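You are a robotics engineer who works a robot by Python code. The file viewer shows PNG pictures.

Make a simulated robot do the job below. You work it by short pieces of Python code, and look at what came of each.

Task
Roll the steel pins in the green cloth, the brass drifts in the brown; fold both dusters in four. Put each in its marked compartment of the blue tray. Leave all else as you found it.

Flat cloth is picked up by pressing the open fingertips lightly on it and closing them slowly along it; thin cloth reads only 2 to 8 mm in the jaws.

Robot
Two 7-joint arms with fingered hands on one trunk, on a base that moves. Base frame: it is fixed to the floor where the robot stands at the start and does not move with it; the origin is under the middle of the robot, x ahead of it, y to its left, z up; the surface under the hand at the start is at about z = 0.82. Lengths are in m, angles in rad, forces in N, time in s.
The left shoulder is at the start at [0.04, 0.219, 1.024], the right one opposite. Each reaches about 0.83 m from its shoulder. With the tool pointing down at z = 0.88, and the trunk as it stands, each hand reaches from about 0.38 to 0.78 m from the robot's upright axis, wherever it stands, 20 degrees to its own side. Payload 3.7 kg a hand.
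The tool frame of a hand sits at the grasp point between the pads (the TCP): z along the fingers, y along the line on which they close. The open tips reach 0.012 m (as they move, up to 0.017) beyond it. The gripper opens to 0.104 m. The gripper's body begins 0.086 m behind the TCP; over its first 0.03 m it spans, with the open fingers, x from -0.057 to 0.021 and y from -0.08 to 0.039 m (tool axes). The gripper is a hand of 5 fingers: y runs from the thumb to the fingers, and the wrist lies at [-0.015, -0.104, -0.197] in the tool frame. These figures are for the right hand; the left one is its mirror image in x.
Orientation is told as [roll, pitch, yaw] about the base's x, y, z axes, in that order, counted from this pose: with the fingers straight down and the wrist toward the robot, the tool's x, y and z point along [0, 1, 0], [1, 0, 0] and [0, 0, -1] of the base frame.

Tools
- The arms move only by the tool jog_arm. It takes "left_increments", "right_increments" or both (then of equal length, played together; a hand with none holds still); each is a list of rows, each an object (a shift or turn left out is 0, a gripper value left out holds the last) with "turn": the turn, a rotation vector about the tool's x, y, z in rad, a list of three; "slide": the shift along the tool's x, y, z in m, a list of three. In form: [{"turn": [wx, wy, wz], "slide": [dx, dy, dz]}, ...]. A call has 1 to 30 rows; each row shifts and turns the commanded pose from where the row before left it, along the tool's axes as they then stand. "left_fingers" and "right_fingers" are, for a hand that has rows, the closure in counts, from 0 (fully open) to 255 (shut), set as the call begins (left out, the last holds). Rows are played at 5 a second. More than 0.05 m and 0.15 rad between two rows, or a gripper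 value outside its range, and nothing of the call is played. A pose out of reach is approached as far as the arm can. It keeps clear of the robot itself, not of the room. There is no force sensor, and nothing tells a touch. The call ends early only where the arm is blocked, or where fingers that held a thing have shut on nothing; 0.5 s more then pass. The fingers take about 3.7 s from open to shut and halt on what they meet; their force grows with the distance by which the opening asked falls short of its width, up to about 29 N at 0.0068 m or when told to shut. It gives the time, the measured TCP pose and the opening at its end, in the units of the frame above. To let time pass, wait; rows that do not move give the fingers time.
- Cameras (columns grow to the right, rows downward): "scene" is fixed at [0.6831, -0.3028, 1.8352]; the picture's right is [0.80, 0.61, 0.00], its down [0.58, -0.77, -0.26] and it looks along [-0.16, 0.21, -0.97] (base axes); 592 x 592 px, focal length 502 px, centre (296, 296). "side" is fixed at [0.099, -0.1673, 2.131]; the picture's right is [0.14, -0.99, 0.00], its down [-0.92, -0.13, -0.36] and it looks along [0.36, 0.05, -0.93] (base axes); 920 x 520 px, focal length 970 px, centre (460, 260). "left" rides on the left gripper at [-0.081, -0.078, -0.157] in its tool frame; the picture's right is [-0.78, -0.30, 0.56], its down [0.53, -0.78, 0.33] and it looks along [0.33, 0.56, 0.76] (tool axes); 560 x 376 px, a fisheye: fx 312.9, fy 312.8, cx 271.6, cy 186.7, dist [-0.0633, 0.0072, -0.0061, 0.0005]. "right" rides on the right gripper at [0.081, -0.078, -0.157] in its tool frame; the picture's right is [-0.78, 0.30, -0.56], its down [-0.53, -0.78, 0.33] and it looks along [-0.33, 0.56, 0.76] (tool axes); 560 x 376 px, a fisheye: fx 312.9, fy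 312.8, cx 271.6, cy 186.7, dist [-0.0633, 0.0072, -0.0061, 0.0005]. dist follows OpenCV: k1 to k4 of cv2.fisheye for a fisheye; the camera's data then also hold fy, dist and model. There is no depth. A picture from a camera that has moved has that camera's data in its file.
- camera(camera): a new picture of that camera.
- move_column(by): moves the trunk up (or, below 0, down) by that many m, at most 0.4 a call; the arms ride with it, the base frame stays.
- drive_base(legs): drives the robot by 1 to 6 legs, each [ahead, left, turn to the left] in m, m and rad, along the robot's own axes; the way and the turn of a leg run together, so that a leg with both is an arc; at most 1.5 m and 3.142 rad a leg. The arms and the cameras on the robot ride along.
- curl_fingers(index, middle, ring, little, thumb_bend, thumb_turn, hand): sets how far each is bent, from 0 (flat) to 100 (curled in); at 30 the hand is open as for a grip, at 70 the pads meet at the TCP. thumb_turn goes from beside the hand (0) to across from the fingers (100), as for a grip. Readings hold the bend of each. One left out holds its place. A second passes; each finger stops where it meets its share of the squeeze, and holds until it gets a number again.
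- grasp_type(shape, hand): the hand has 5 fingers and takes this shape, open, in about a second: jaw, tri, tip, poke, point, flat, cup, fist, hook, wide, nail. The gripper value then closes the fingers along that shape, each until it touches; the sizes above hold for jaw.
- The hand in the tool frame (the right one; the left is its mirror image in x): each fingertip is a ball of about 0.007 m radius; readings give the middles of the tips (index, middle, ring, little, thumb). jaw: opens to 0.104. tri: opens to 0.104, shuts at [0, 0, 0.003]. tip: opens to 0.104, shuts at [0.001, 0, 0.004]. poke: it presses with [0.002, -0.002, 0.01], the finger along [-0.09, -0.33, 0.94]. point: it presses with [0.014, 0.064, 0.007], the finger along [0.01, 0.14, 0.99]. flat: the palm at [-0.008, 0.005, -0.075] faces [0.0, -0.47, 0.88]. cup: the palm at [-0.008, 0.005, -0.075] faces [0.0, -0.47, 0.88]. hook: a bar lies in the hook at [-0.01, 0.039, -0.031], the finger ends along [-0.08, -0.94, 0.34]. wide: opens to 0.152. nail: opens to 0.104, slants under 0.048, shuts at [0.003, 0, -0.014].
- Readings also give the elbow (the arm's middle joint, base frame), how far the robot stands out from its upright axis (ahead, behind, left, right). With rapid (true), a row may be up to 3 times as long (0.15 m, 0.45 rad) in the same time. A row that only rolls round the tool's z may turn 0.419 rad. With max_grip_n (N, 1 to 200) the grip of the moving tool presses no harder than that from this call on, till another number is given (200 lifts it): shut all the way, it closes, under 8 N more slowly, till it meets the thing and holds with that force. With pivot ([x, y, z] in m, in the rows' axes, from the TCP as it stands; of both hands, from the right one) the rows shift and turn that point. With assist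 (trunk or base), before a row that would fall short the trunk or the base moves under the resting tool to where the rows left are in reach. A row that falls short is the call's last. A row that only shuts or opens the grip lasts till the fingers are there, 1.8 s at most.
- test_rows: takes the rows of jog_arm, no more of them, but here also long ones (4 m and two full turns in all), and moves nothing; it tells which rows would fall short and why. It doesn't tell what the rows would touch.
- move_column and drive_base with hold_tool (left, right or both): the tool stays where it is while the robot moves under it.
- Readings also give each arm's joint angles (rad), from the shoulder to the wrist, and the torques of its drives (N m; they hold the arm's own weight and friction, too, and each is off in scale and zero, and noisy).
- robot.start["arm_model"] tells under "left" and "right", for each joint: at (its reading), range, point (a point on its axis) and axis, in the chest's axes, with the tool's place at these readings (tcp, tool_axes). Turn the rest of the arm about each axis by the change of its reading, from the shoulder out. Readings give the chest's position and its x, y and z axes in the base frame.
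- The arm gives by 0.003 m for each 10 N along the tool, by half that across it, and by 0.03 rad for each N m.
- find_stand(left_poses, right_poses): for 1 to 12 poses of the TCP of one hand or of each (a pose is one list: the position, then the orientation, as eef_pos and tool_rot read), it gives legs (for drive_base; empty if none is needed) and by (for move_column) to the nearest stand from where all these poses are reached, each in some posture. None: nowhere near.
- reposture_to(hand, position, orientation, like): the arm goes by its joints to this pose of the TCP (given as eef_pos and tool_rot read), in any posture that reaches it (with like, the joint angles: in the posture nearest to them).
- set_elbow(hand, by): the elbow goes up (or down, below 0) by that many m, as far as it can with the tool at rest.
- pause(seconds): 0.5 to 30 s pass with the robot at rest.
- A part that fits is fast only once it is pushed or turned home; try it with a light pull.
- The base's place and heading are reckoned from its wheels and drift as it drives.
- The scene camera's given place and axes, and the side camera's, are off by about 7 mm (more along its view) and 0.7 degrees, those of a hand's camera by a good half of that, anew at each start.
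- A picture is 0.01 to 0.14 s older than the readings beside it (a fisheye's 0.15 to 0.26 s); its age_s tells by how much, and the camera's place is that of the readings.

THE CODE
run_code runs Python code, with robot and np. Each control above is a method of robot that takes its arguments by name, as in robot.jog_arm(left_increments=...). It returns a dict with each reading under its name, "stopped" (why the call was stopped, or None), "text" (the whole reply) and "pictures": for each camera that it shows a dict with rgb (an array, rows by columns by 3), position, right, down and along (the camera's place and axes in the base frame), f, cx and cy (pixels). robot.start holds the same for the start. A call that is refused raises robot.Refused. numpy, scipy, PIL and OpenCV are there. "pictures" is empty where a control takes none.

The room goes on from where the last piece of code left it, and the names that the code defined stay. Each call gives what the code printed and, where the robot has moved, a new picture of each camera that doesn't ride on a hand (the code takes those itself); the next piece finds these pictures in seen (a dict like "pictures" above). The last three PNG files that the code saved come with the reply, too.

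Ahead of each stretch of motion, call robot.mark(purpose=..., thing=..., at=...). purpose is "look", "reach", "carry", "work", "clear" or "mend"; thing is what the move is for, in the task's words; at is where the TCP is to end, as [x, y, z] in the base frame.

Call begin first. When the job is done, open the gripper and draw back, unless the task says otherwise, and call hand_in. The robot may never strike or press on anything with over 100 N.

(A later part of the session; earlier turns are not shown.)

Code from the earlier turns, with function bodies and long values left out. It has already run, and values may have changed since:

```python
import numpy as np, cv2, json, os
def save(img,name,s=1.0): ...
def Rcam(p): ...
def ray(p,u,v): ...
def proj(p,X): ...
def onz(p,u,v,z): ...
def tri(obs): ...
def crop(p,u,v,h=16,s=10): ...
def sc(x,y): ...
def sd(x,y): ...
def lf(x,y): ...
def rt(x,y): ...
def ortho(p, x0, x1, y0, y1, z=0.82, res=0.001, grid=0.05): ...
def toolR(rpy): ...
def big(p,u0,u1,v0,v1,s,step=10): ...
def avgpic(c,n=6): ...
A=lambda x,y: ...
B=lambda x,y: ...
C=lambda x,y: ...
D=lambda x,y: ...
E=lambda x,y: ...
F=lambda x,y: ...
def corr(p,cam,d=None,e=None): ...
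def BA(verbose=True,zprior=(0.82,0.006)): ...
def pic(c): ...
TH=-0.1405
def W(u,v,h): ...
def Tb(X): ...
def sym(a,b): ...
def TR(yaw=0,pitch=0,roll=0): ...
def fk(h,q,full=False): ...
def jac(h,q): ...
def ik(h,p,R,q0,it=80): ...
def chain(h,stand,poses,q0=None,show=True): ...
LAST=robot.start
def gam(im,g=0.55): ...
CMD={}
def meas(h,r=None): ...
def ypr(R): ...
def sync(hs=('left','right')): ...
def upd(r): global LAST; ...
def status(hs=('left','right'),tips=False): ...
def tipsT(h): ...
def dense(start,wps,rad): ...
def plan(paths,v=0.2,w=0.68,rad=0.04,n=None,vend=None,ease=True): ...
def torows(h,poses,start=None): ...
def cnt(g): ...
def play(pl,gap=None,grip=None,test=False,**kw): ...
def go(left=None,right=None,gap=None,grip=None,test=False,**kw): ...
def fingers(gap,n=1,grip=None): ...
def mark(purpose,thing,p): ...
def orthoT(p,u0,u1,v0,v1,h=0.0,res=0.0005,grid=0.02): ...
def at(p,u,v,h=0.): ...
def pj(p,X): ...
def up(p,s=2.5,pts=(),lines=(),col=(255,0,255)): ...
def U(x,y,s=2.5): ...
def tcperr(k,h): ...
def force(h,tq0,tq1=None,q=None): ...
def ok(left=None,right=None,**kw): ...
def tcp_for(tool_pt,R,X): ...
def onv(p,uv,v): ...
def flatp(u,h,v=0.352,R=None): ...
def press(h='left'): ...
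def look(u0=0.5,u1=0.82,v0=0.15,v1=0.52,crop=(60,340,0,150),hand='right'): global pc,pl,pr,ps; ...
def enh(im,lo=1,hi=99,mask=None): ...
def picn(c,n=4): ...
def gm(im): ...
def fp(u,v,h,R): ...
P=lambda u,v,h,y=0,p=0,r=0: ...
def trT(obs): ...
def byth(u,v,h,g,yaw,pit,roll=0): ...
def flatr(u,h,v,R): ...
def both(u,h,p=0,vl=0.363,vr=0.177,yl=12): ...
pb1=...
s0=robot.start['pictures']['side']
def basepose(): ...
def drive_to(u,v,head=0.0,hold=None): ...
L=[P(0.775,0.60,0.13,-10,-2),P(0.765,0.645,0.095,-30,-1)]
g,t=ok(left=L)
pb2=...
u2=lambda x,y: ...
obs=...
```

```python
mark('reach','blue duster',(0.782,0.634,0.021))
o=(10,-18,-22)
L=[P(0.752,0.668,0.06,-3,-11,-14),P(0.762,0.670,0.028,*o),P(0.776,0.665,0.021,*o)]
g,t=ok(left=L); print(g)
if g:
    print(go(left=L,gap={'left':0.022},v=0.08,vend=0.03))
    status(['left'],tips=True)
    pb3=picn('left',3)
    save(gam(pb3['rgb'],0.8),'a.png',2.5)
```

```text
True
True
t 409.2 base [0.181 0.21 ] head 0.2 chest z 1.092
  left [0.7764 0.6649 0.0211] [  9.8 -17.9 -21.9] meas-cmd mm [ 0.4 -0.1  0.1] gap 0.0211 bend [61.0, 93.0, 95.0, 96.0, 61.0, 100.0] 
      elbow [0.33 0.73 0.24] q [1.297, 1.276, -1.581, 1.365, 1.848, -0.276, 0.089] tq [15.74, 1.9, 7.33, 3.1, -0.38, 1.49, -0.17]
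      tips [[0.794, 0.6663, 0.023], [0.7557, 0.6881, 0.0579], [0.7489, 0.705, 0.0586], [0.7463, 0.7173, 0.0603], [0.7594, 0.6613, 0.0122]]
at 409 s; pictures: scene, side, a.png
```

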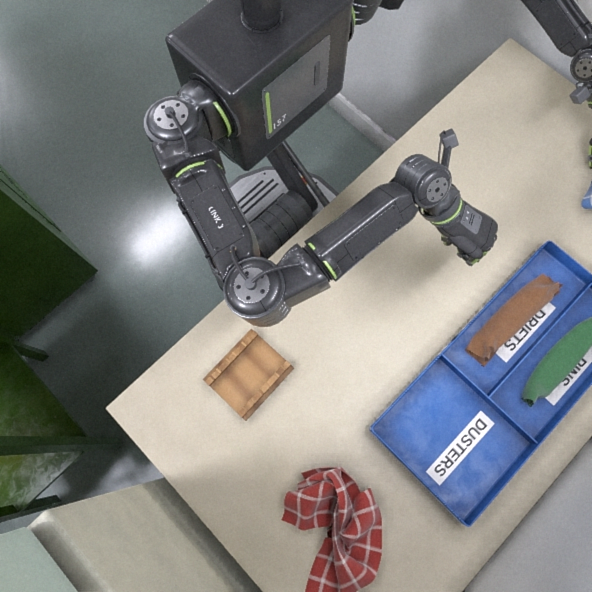

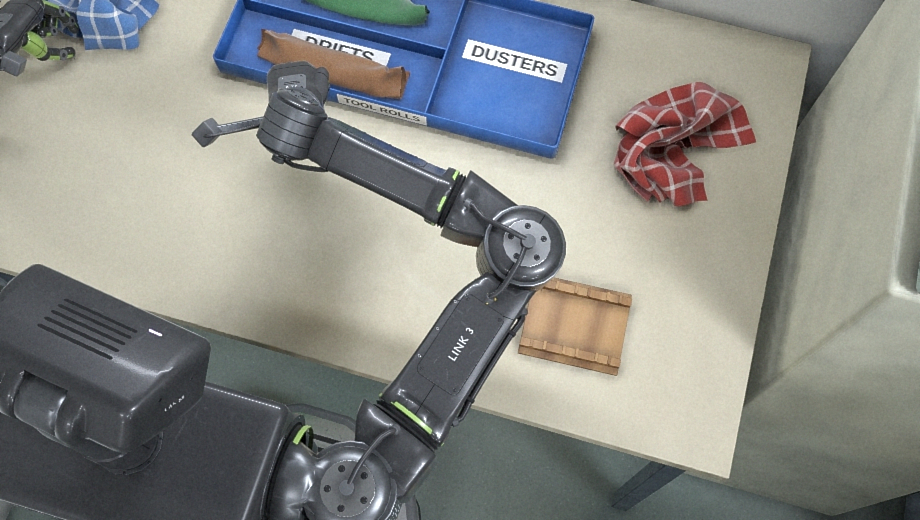

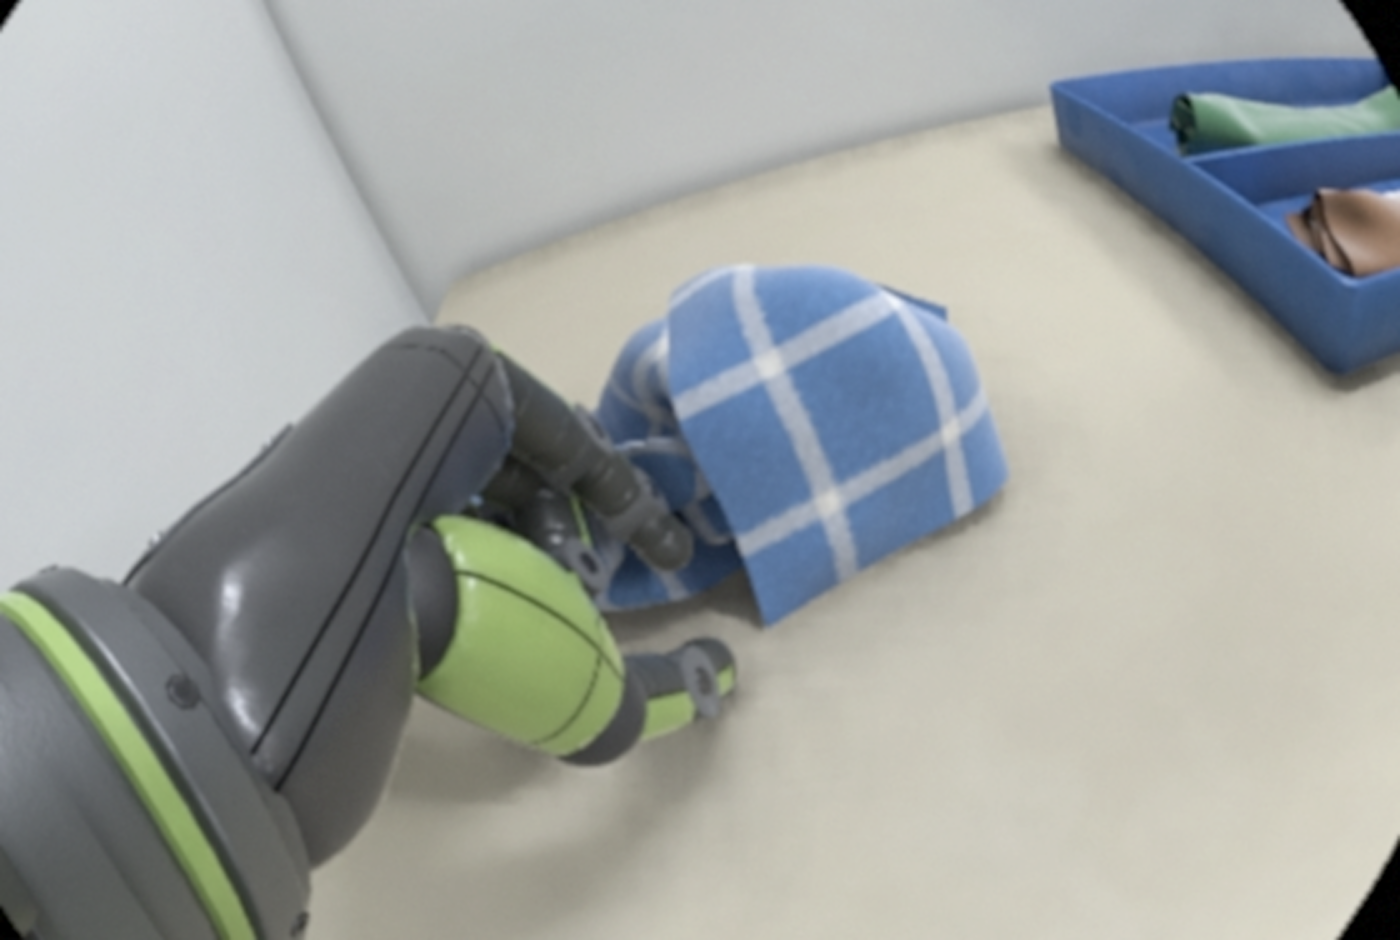

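```python
for k,(c2,c3) in {'corner':((320.5,256.5),u2(767,627)),'e1':((303,246.5),u2(742,548)),'e2':((264,231.5),u2(679,410)),'x11':((313.5,218.5),u2(829,503)),'el1':((327.5,229),u2(848,577))}.items():
    print(k,trT([(pb2,c2),(pb3,c3)]))
L=[P(0.781,0.657,0.0205,*o),P(0.786,0.632,0.020,*o)]
print(go(left=L,v=0.04))
status(['left'],tips=True)
pb4=picn('left',3)
save(gam(pb4['rgb'],0.8),'a.png',2.5)
```

```text
corner [ 0.7793  0.6472 -0.0018]
e1 [0.7852 0.6462 0.0248]
e2 [0.8032 0.6509 0.0582]
x11 [0.7902 0.6218 0.027 ]
el1 [ 0.7879  0.6226 -0.0003]
True
t 410.6 base [0.181 0.21 ] head 0.2 chest z 1.093
  left [0.7865 0.6318 0.021 ] [  9.8 -17.9 -22. ] meas-cmd mm [ 0.5 -0.2  1. ] gap 0.0211 bend [61.0, 93.0, 95.0, 96.0, 61.0, 100.0] 
      elbow [0.34 0.72 0.25] q [1.407, 1.232, -1.724, 1.421, 1.541, -0.232, 0.452] tq [15.97, 0.67, 7.86, 2.71, -0.35, 1.18, -0.15]
      tips [[0.8041, 0.6331, 0.0229], [0.7657, 0.6551, 0.0578], [0.7589, 0.672, 0.0584], [0.7564, 0.6843, 0.0601], [0.7694, 0.6282, 0.0121]]
at 411 s; pictures: scene, side, a.png
```

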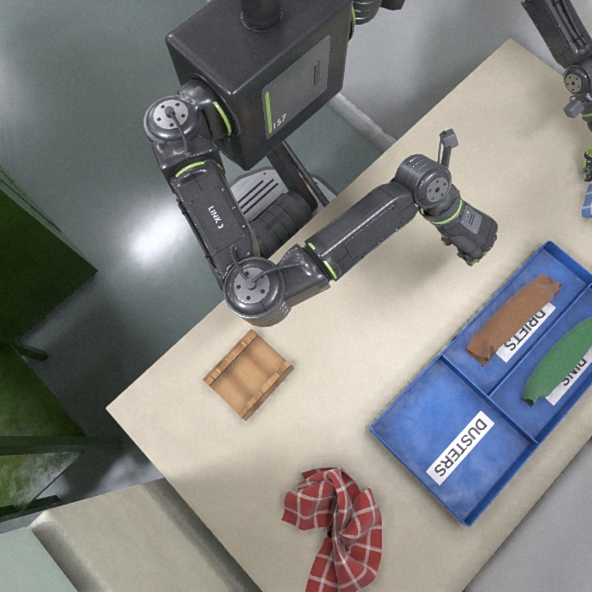

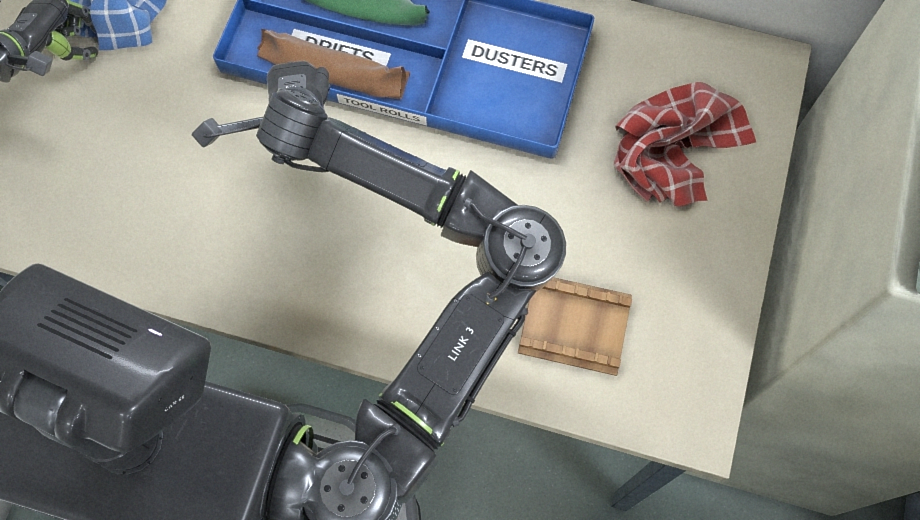

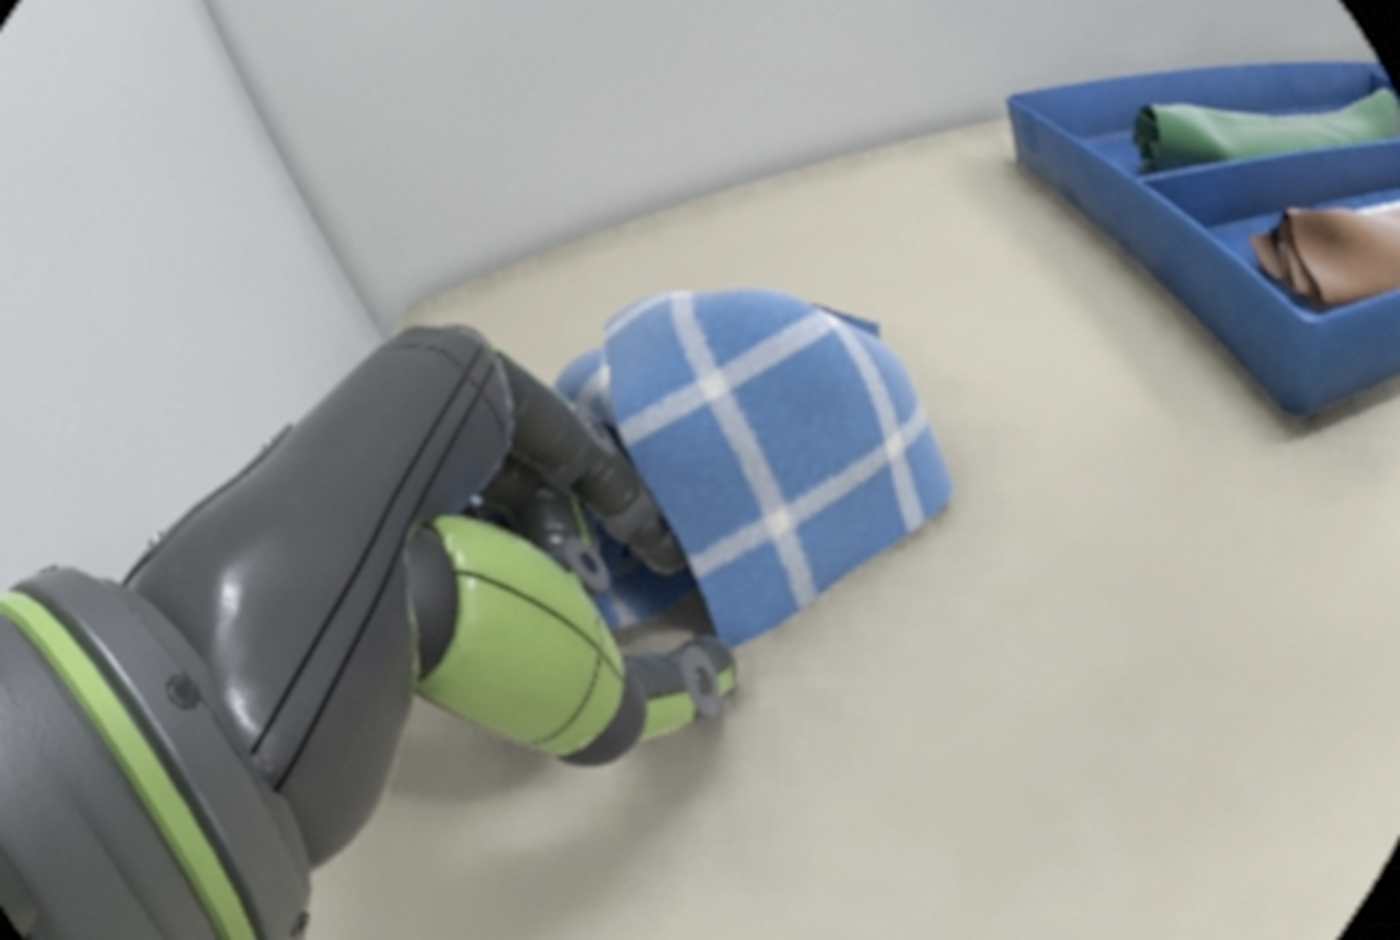

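```python
for k,(c,h) in {'corner':((722,648),0.0),'el1':((808,605),0.0),'el2':((914,528),0.0),'e1':((695,568),0.025),'e2':((623,436),0.058),'x11':((782,525),0.027)}.items():
    print(k,np.round(at(pb4,*u2(*c),h),4))
print(tipsT('left'))
ps=picn('side',4)
save(big(ps,30,180,0,75,9,10),'a.png')
save(big(pb4,215,345,150,290,7,10),'b.png')
```

```text
corner [0.7846 0.6269 0.    ]
el1 [0.7917 0.6019 0.    ]
el2 [0.8085 0.5674 0.    ]
e1 [0.7924 0.6262 0.025 ]
e2 [0.8096 0.6331 0.058 ]
x11 [0.7972 0.6024 0.027 ]
[[0.8041 0.6331 0.0229]
 [0.7657 0.6551 0.0578]
 [0.7589 0.672  0.0584]
 [0.7564 0.6843 0.0601]
 [0.7694 0.6282 0.0121]]
at 411 s; pictures: a.png, b.png
```

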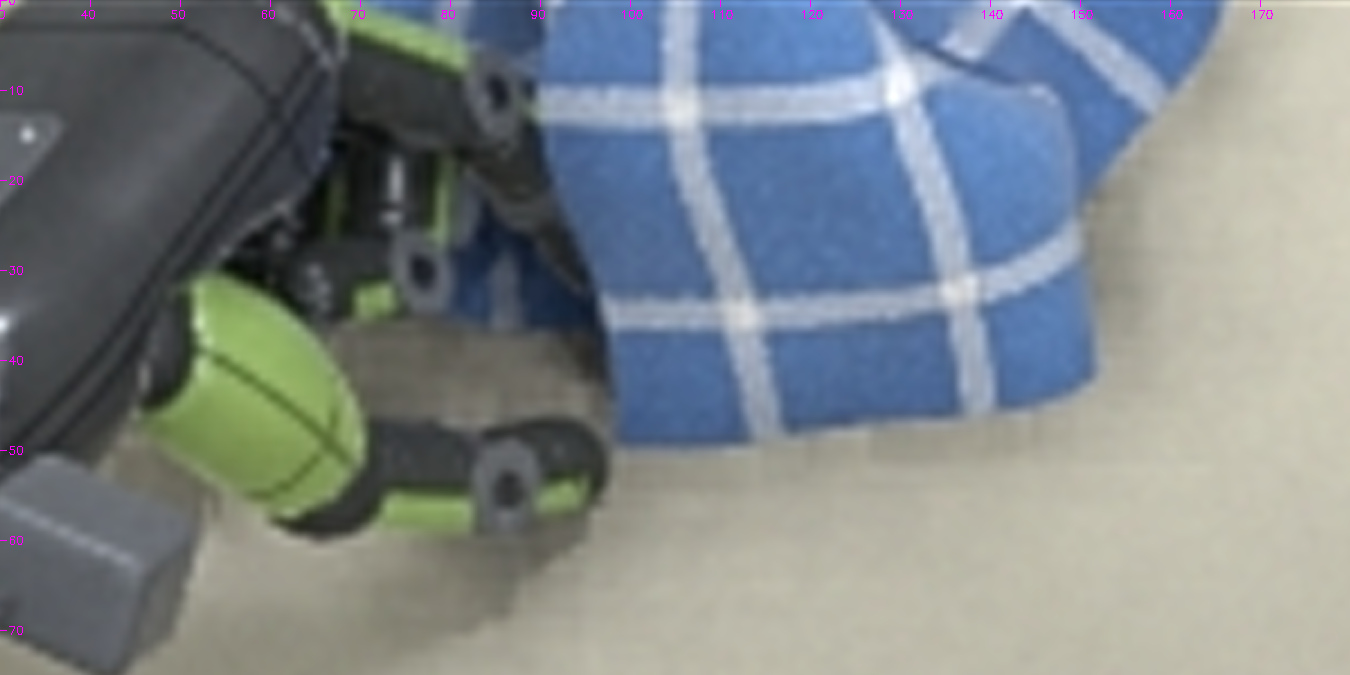

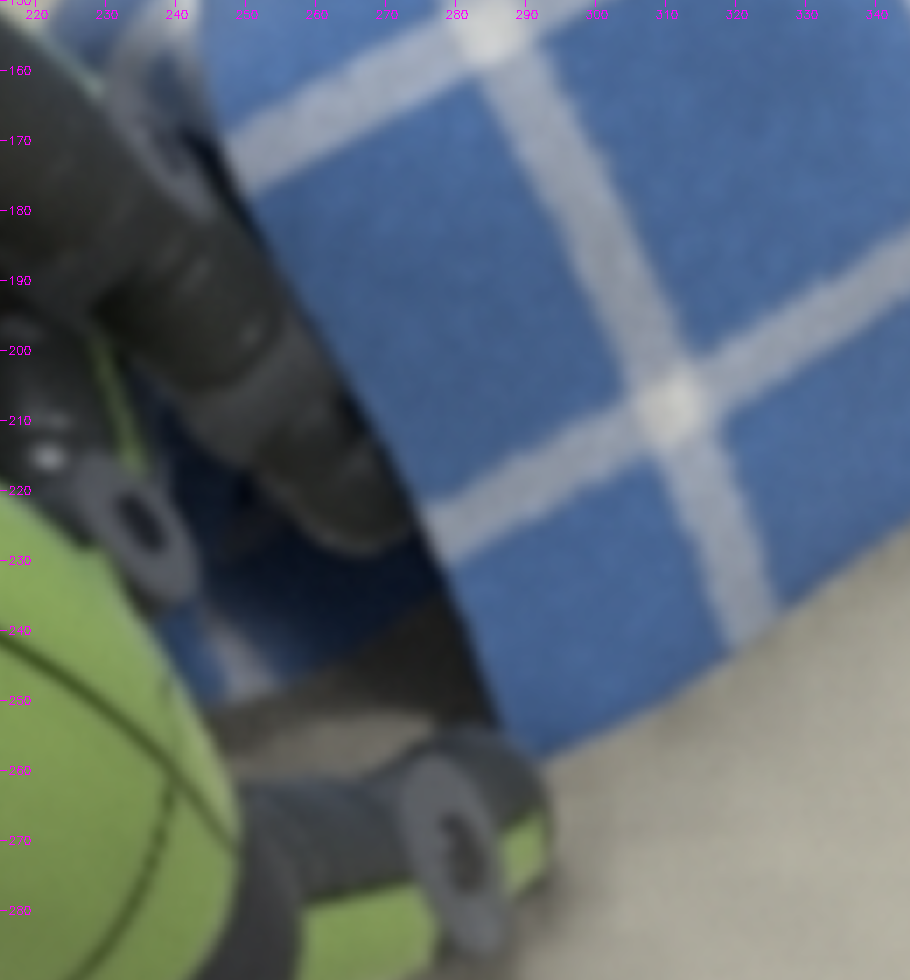

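```python
def toolpts(pose,pts):
    p_,R_=pose
    return np.array([Tb(p_+R_@np.array(q)) for q in pts])
pts=[(-0.0007,0.0175,0.004),(0,0.031,-0.028),(-0.0008,-0.018,0.003),(0.036,-0.007,-0.062),(0.045,0.035,-0.065),(0.057,-0.08,-0.086),(0.015,-0.104,-0.197)]
print(np.round(toolpts(CMD['left'],pts),3))
o2=(18,-13,-38)
cand=P(0.790,0.6155,0.0175,*o2)
print(np.round(toolpts(cand,pts),3))
chain('left',(0.181,0.21,1.09,0.2),[cand]); print(ok(left=[cand])[0])
```

```text
[[ 0.707  0.739 -0.798]
 [ 0.707  0.752 -0.766]
 [ 0.675  0.729 -0.808]
 [ 0.653  0.783 -0.76 ]
 [ 0.688  0.805 -0.748]
 [ 0.574  0.788 -0.769]
 [ 0.517  0.772 -0.664]]
[[ 0.713  0.725 -0.801]
 [ 0.711  0.747 -0.774]
 [ 0.682  0.71  -0.808]
 [ 0.655  0.774 -0.778]
 [ 0.689  0.801 -0.772]
 [ 0.576  0.771 -0.789]
 [ 0.517  0.781 -0.684]]
   left [0.79  0.616 0.018] err 0.000 margin 0.99 [ 1.03  1.19 -1.26  1.34  1.88 -0.3   0.25] elbow [0.34 0.72 0.21]
True
at 411 s; pictures: scene, side
```

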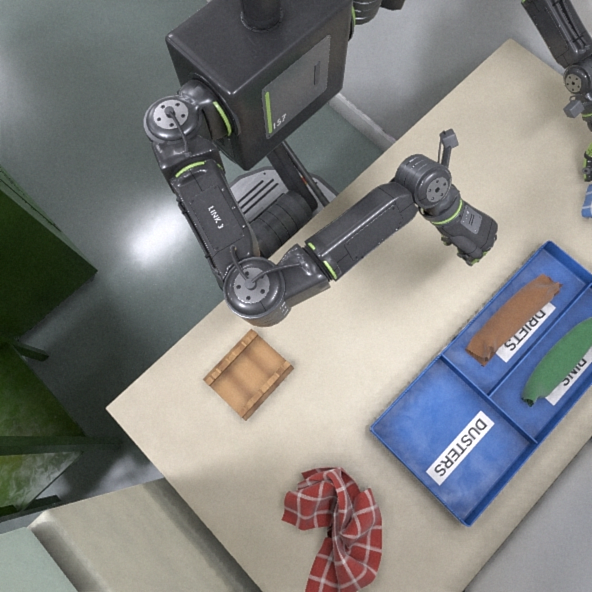

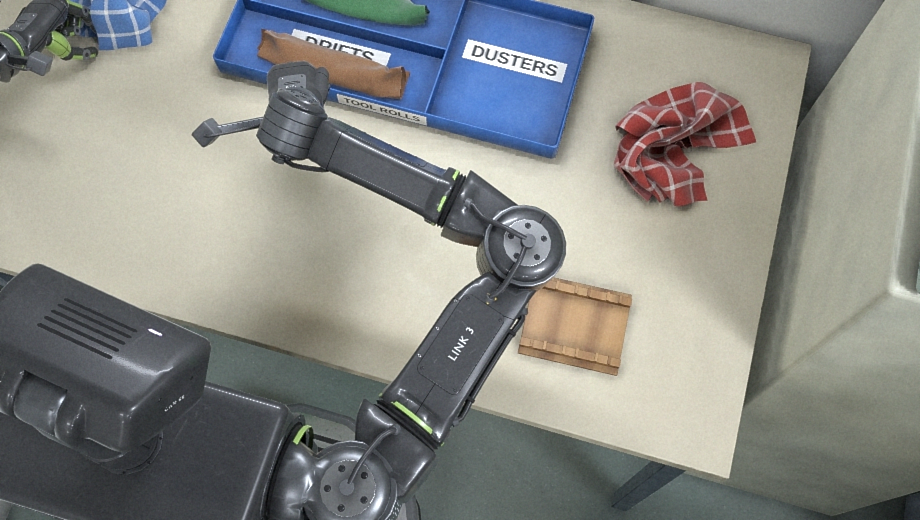

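```python
def toolpts(pose,pts):
    p_,R_=pose
    return np.array([p_+R_@np.array(q) for q in pts])
print(np.round(toolpts(CMD['left'],pts),3))
for o2,c in (((18,-13,-38),(0.790,0.6155,0.0175)),((18,-16,-40),(0.789,0.614,0.0185))):
    cand=P(*c,*o2)
    print(np.round(toolpts(cand,pts),3))
```

```text
[[0.804 0.633 0.022]
 [0.805 0.646 0.054]
 [0.77  0.627 0.012]
 [0.756 0.684 0.06 ]
 [0.794 0.701 0.072]
 [0.679 0.699 0.051]
 [0.619 0.692 0.156]]
[[0.808 0.618 0.019]
 [0.809 0.64  0.046]
 [0.774 0.608 0.012]
 [0.757 0.675 0.042]
 [0.794 0.696 0.048]
 [0.679 0.682 0.031]
 [0.621 0.701 0.136]]
[[0.807 0.616 0.021]
 [0.806 0.638 0.048]
 [0.774 0.606 0.012]
 [0.755 0.674 0.04 ]
 [0.792 0.695 0.048]
 [0.678 0.682 0.025]
 [0.614 0.702 0.126]]
at 411 s; pictures: none, as the robot has not moved
```

```python
o2=(18,-13,-38)
print(go(left=[P(0.786,0.625,0.0185,14,-15.5,-31),P(0.788,0.614,0.0172,*o2)],v=0.04))
status(['left'],tips=True)
pb5=picn('left',3); ps=picn('side',3)
save(big(ps,30,180,0,75,9,10),'a.png')
save(big(pb5,200,380,110,300,5,10),'b.png')
```

```text
True
t 411.7 base [0.181 0.21 ] head 0.2 chest z 1.093
  left [0.7885 0.6138 0.0178] [ 18.1 -13.1 -38.2] meas-cmd mm [ 0.5 -0.2  0.6] gap 0.0211 bend [61.0, 93.0, 95.0, 96.0, 61.0, 100.0] 
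      elbow [0.34 0.72 0.23] q [1.216, 1.218, -1.534, 1.372, 2.04, -0.211, 0.171] tq [14.46, 3.64, 7.33, 3.22, -0.28, 0.87, -0.2]
      tips [[0.806, 0.6168, 0.0189], [0.7664, 0.6451, 0.0471], [0.7585, 0.661, 0.0431], [0.7551, 0.6731, 0.0413], [0.7717, 0.6068, 0.0107]]
at 412 s; pictures: scene, side, a.png, b.png
```

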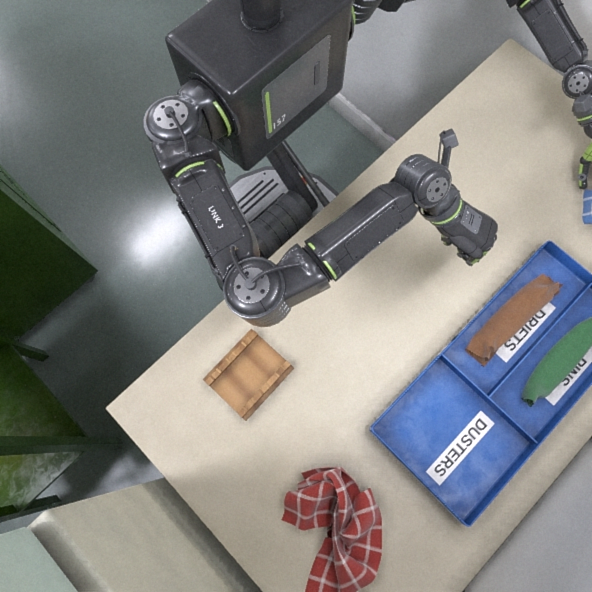

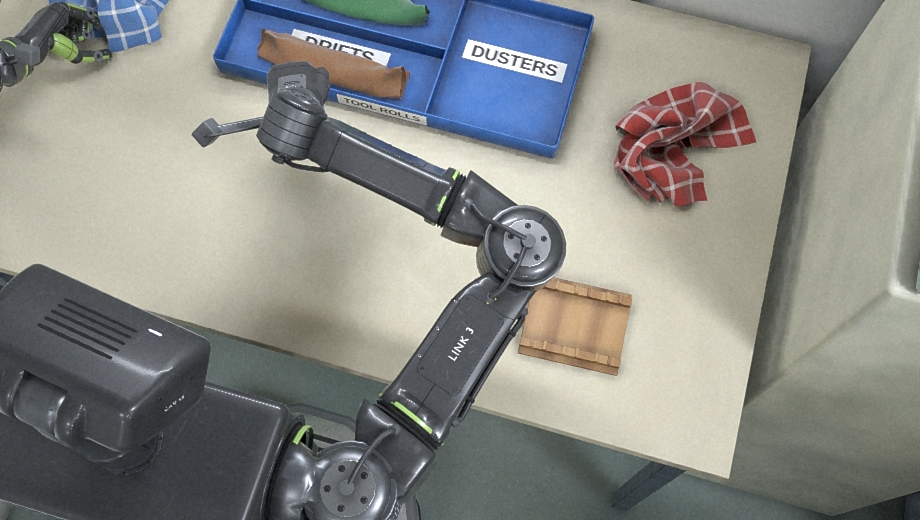

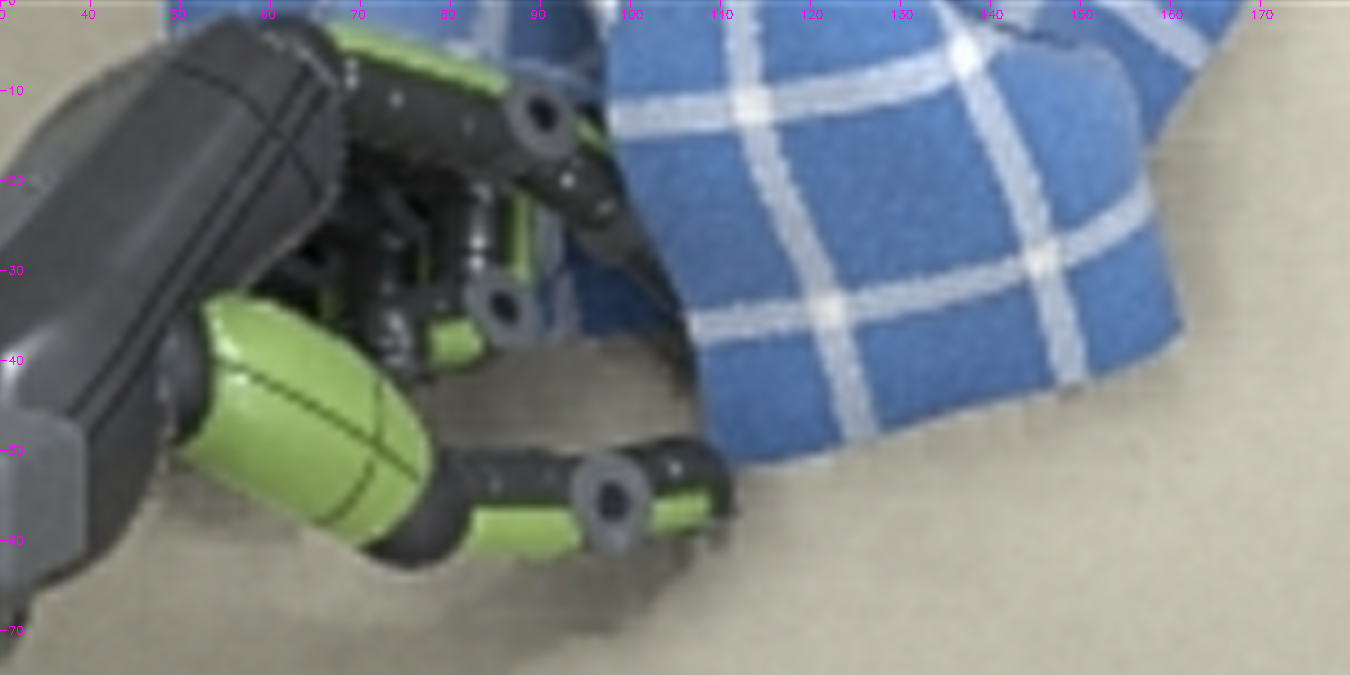

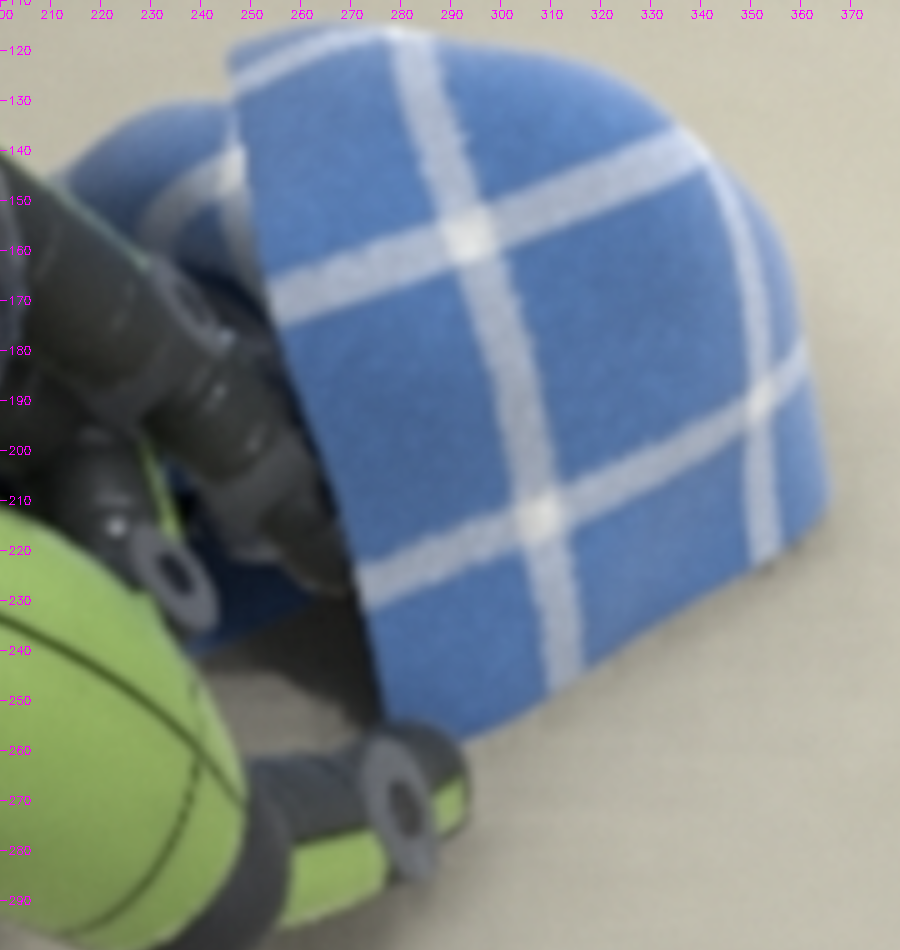

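```python
pm,Rm=meas('left')[:2]
for k,(c,cs,h) in {'el1':((313,246.5),(125.3,49),0.0),'e1':((272,227.5),(106.5,36.5),0.025),'e2':((254,171),(98,13.3),0.058),'x11':((307.5,213),(122,34.5),0.027),'x21':((293.5,157),(113.5,11.5),0.06)}.items():
    X=at(pb5,*c,h); print(k,np.round(X,4),'side',np.round(at(ps,*cs,h),4),'tool',np.round(Rm.T@(X-pm),4))
print('joint disc',trT([(pb5,(237,170)),(ps,(90.3,13))]), np.round(Rm.T@(trT([(pb5,(237,170)),(ps,(90.3,13))])-pm),4))
print('thumb disc',trT([(pb5,(280.5,272)),(ps,(98,55.7))]), np.round(Rm.T@(trT([(pb5,(280.5,272)),(ps,(98,55.7))])-pm),4))
print('lip',np.round(at(pb5,250,236,0.002),4),np.round(at(pb5,262,231,0.002),4))
print(pj(pb5,pm+Rm@np.array([0,0,0.004])),pj(pb5,pm+Rm@np.array([0,0.0175,0.004])))
```

```text
el1 [0.7969 0.5863 0.    ] side [ 0.7923  0.5877 -0.    ] tool [-0.0119 -0.0046  0.0313]
e1 [0.7932 0.6138 0.025 ] side [0.7921 0.6104 0.025 ] tool [-0.0048  0.006  -0.0038]
e2 [0.8082 0.6236 0.058 ] side [0.8094 0.6199 0.058 ] tool [-0.0186  0.0303 -0.0289]
x11 [0.8034 0.5912 0.027 ] side [0.8012 0.5878 0.027 ] tool [-0.025   0.009   0.0104]
x21 [0.8188 0.6001 0.06  ] side [0.818  0.5975 0.06  ] tool [-0.0395  0.0335 -0.0141]
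joint disc [0.8085 0.6332 0.057 ] [-0.0105  0.0333 -0.0331]
thumb disc [0.758  0.6089 0.0255] [-0.0051 -0.028  -0.0143]
lip [0.8053 0.6301 0.002 ] [0.81   0.6218 0.002 ]
[275.8203 241.7429] [267.8721 219.0634]
at 412 s; pictures: none, as the robot has not moved
```

```python
print(go(left=[P(0.7875,0.612,0.0168,*o2),P(0.7905,0.600,0.016,*o2)],gap={'left':0.012},n=6))
status(['left'],tips=True)
pb6=picn('left',3); ps=picn('side',3)
save(big(ps,30,180,0,75,9,10),'a.png')
save(big(pb6,200,380,110,300,5,10),'b.png')
```

```text
True
t 413.5 base [0.181 0.21 ] head 0.2 chest z 1.093
  left [0.7911 0.6001 0.0164] [ 18.1 -13.1 -38.1] meas-cmd mm [0.6 0.1 0.4] gap 0.0067 bend [70.0, 97.0, 99.0, 99.0, 67.0, 100.0] 
      elbow [0.35 0.72 0.24] q [1.286, 1.204, -1.632, 1.4, 1.93, -0.169, 0.311] tq [15.09, 2.93, 7.32, 3.31, -0.3, 1.33, -0.33]
      tips [[0.7979, 0.5992, 0.0171], [0.7679, 0.6327, 0.0514], [0.7605, 0.651, 0.0468], [0.7565, 0.6611, 0.0434], [0.7839, 0.5962, 0.0123]]
at 414 s; pictures: scene, side, a.png, b.png
```

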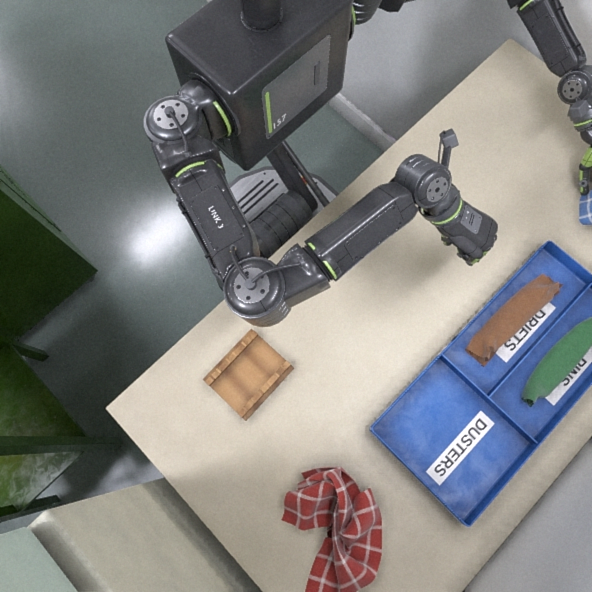

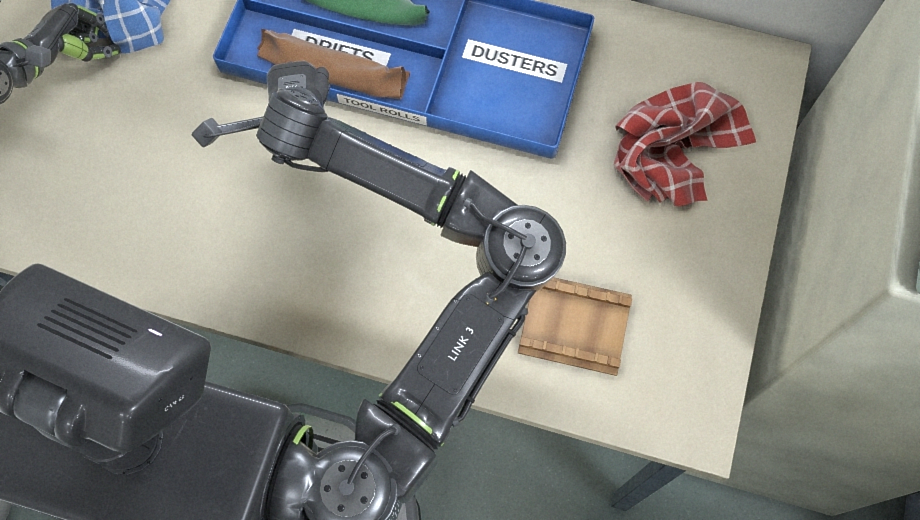

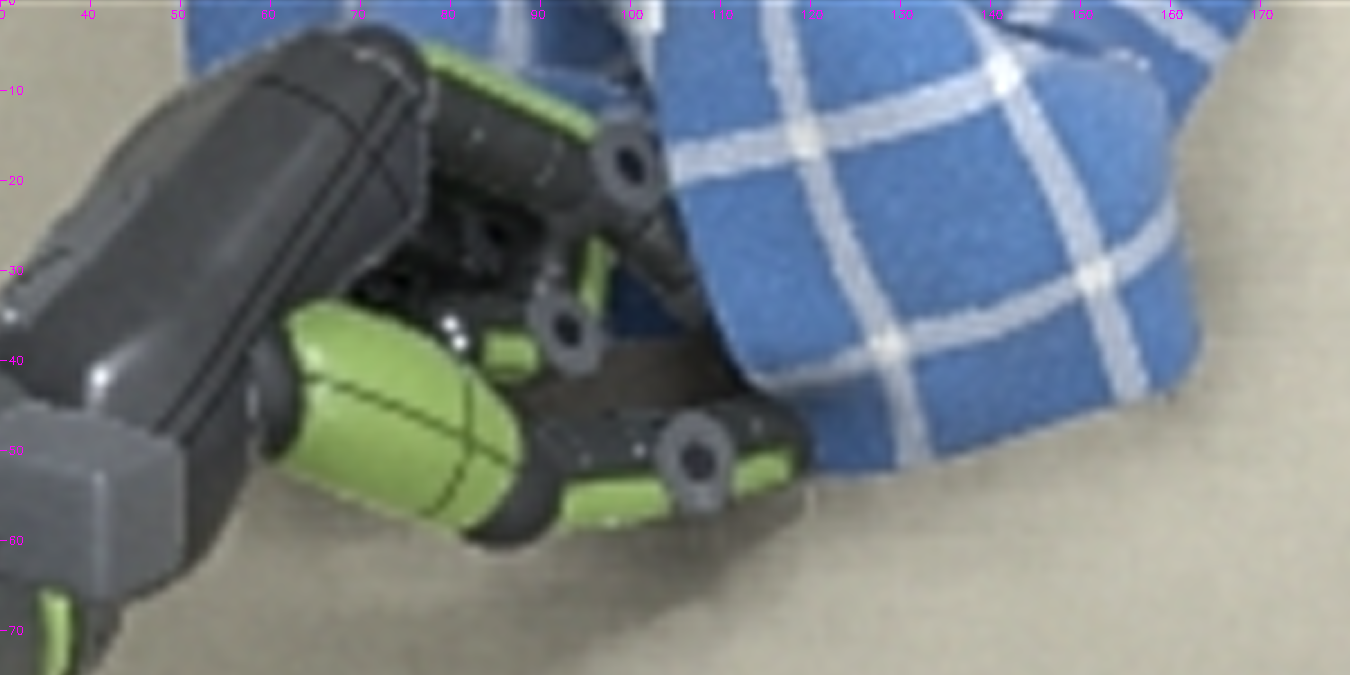

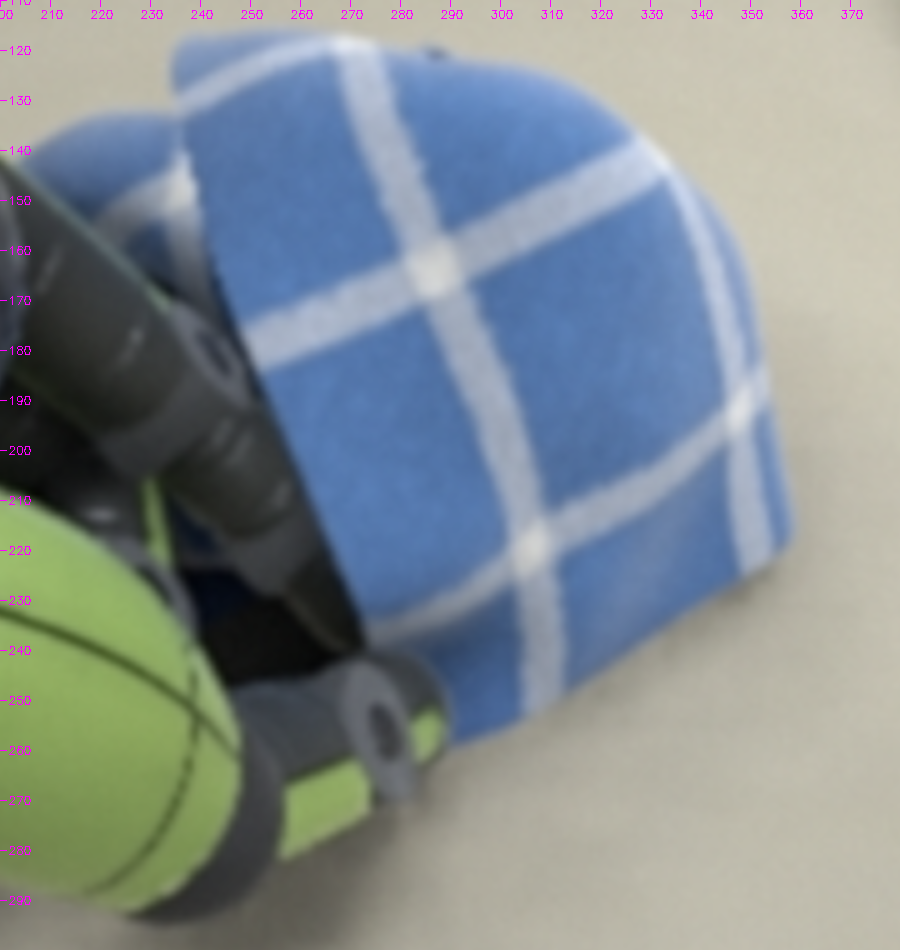

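```python
print(fingers({'left':0.0},n=3,grip=10))
status(['left'],tips=True); t_=tipsT('left'); print('tip dist',np.linalg.norm(t_[0]-t_[4]))
mark('work','blue duster',(0.76,0.58,0.07))
print(go(left=[P(0.78,0.596,0.035,16,-12,-34),P(0.755,0.58,0.07,12,-9,-26)],v=0.07))
status(['left'],tips=True); t_=tipsT('left'); print('tip dist',np.linalg.norm(t_[0]-t_[4]))
pb7=picn('left',2)
save(gam(pb7['rgb'],0.8),'a.png',2.5)
```

```text
True
t 414.9 base [0.181 0.21 ] head 0.2 chest z 1.093
  left [0.791  0.6003 0.0164] [ 18.1 -13.1 -38.1] meas-cmd mm [0.5 0.3 0.4] gap 0.0036 bend [70.0, 100.0, 100.0, 100.0, 69.0, 100.0] 
      elbow [0.35 0.72 0.23] q [1.286, 1.204, -1.632, 1.4, 1.93, -0.169, 0.311] tq [15.78, 2.35, 6.76, 3.0, -0.23, 1.2, -0.13]
      tips [[0.7981, 0.599, 0.0154], [0.7674, 0.6363, 0.0559], [0.7602, 0.6533, 0.0501], [0.7572, 0.6656, 0.0466], [0.7849, 0.5968, 0.0136]]
tip dist 0.013504443713089327
True
t 416.5 base [0.181 0.21 ] head 0.2 chest z 1.093
  left [0.7558 0.5797 0.0707] [ 11.9  -9.1 -26. ] meas-cmd mm [ 0.8 -0.3  0.7] gap 0.0036 bend [70.0, 100.0, 100.0, 100.0, 69.0, 100.0] 
      elbow [0.33 0.73 0.28] q [1.721, 1.274, -1.915, 1.639, 1.428, -0.466, 0.794] tq [14.8, -2.65, 8.67, 1.75, -0.29, 1.28, -0.11]
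      tips [[0.7625, 0.5783, 0.0686], [0.74, 0.6109, 0.1198], [0.7327, 0.627, 0.1177], [0.7295, 0.639, 0.1168], [0.7491, 0.5772, 0.0681]]
tip dist 0.013504443713089427
at 417 s; pictures: scene, side, a.png
```

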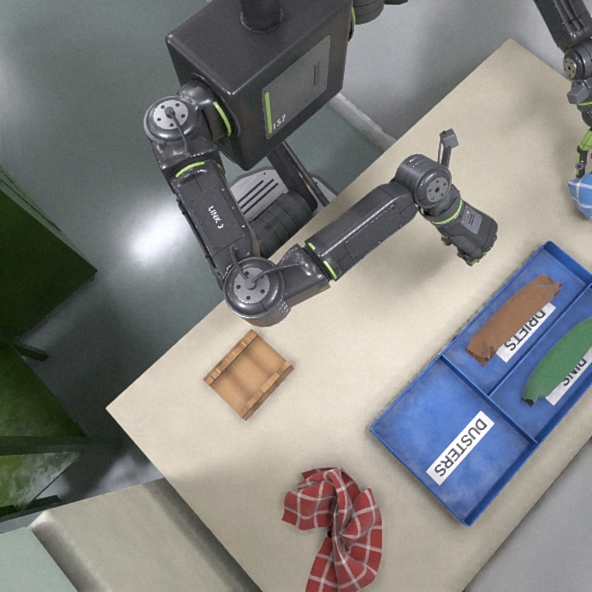

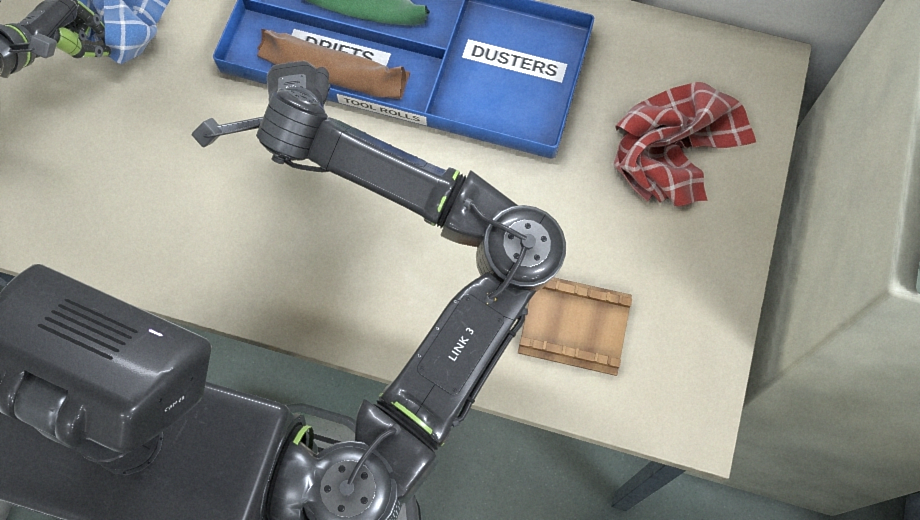

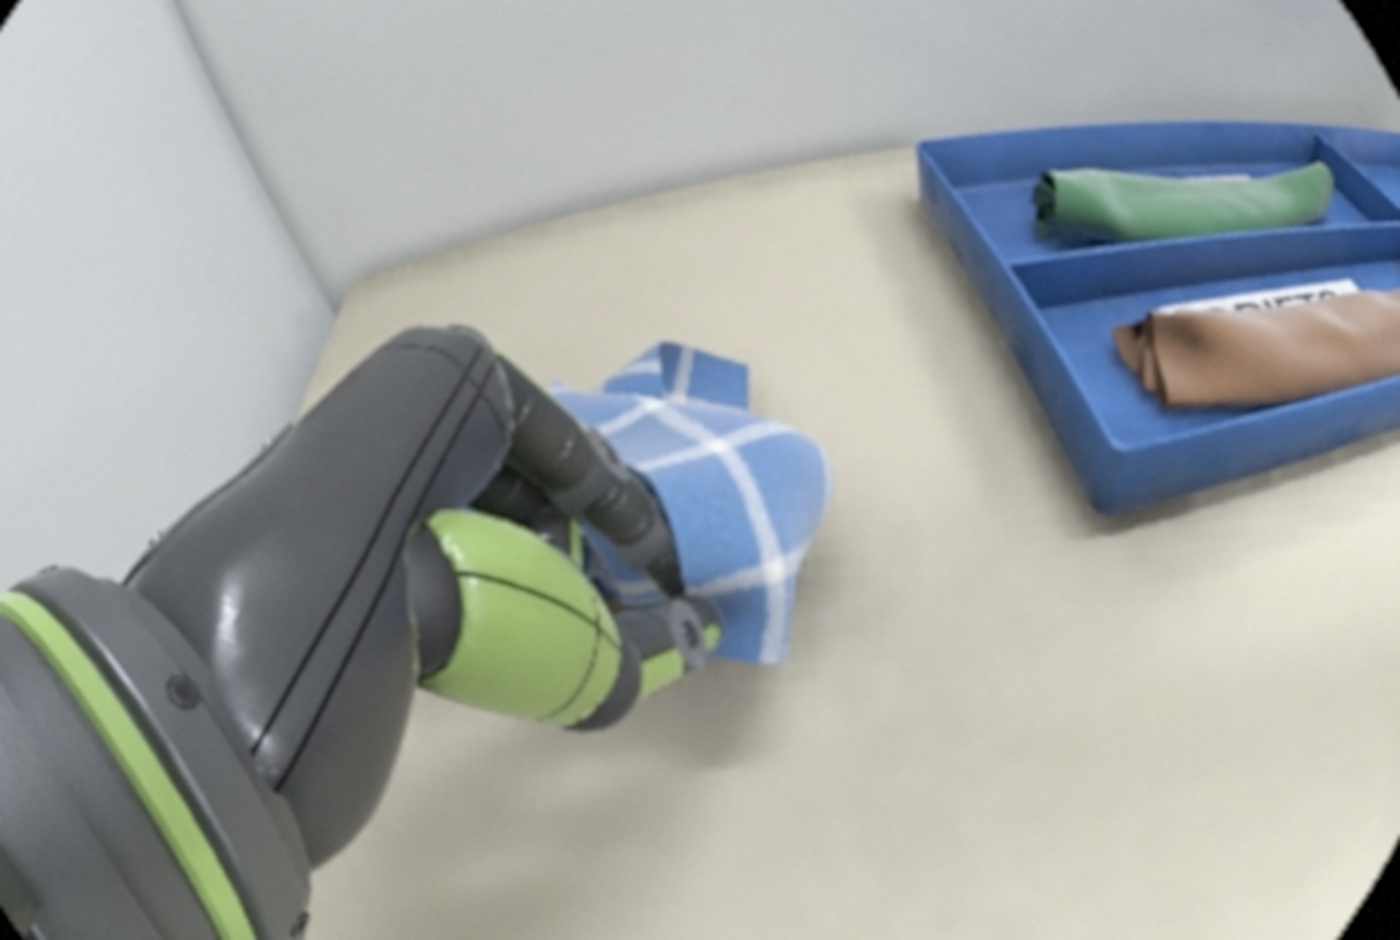

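```python
mark('work','blue duster',(0.66,0.30,0.44))
L=[P(0.745,0.56,0.17,6,-16,-20),P(0.71,0.48,0.33,0,-36,-12),P(0.67,0.36,0.44,-5,-50,-8),P(0.66,0.30,0.45,-5,-52,-6)]
Rr=[P(0.675,0.18,0.15,27,-4),P(0.665,0.10,0.15,30,-4),P(0.655,0.05,0.15,32,-4),P(0.65,0.03,0.15,33,-4)]
chain('left',(0.181,0.21,1.09,0.2),L); chain('right',(0.181,0.21,1.09,0.2),Rr)
g,t=ok(left=L,right=Rr,v=0.14); print(g)
```

```text
left [0.745 0.56  0.17 ] err 0.000 margin 0.75 [ 1.67  1.32 -1.54  1.76  1.35 -0.73  0.73] elbow [0.32 0.73 0.28]
   left [0.71 0.48 0.33] err 0.000 margin 0.45 [ 1.83  1.27 -1.32  2.06  1.04 -0.96  0.98] elbow [0.33 0.73 0.3 ]
   left [0.67 0.36 0.44] err 0.000 margin 0.35 [ 2.    0.95 -1.22  2.17  0.84 -1.24  1.22] elbow [0.4  0.68 0.36]
   left [0.66 0.3  0.45] err 0.000 margin 0.35 [ 2.1   0.75 -1.31  2.16  0.76 -1.39  1.37] elbow [0.43 0.63 0.4 ]
   right [0.675 0.18  0.15 ] err 0.000 margin 0.59 [ 1.79  0.59 -1.6   1.92 -1.95  1.15 -2.16] elbow [ 0.49 -0.17  0.33]
   right [0.665 0.1   0.15 ] err 0.000 margin 0.49 [ 1.82  0.86 -1.64  2.02 -1.84  1.05 -2.38] elbow [ 0.44 -0.23  0.33]
   right [0.655 0.05  0.15 ] err 0.000 margin 0.44 [ 1.81  1.02 -1.63  2.06 -1.75  1.02 -2.57] elbow [ 0.4  -0.27  0.31]
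   right [0.65 0.03 0.15] err 0.000 margin 0.35 [ 1.8   1.09 -1.6   2.06 -1.71  1.02 -2.66] elbow [ 0.38 -0.28  0.31]
True
at 417 s; pictures: scene, side
```

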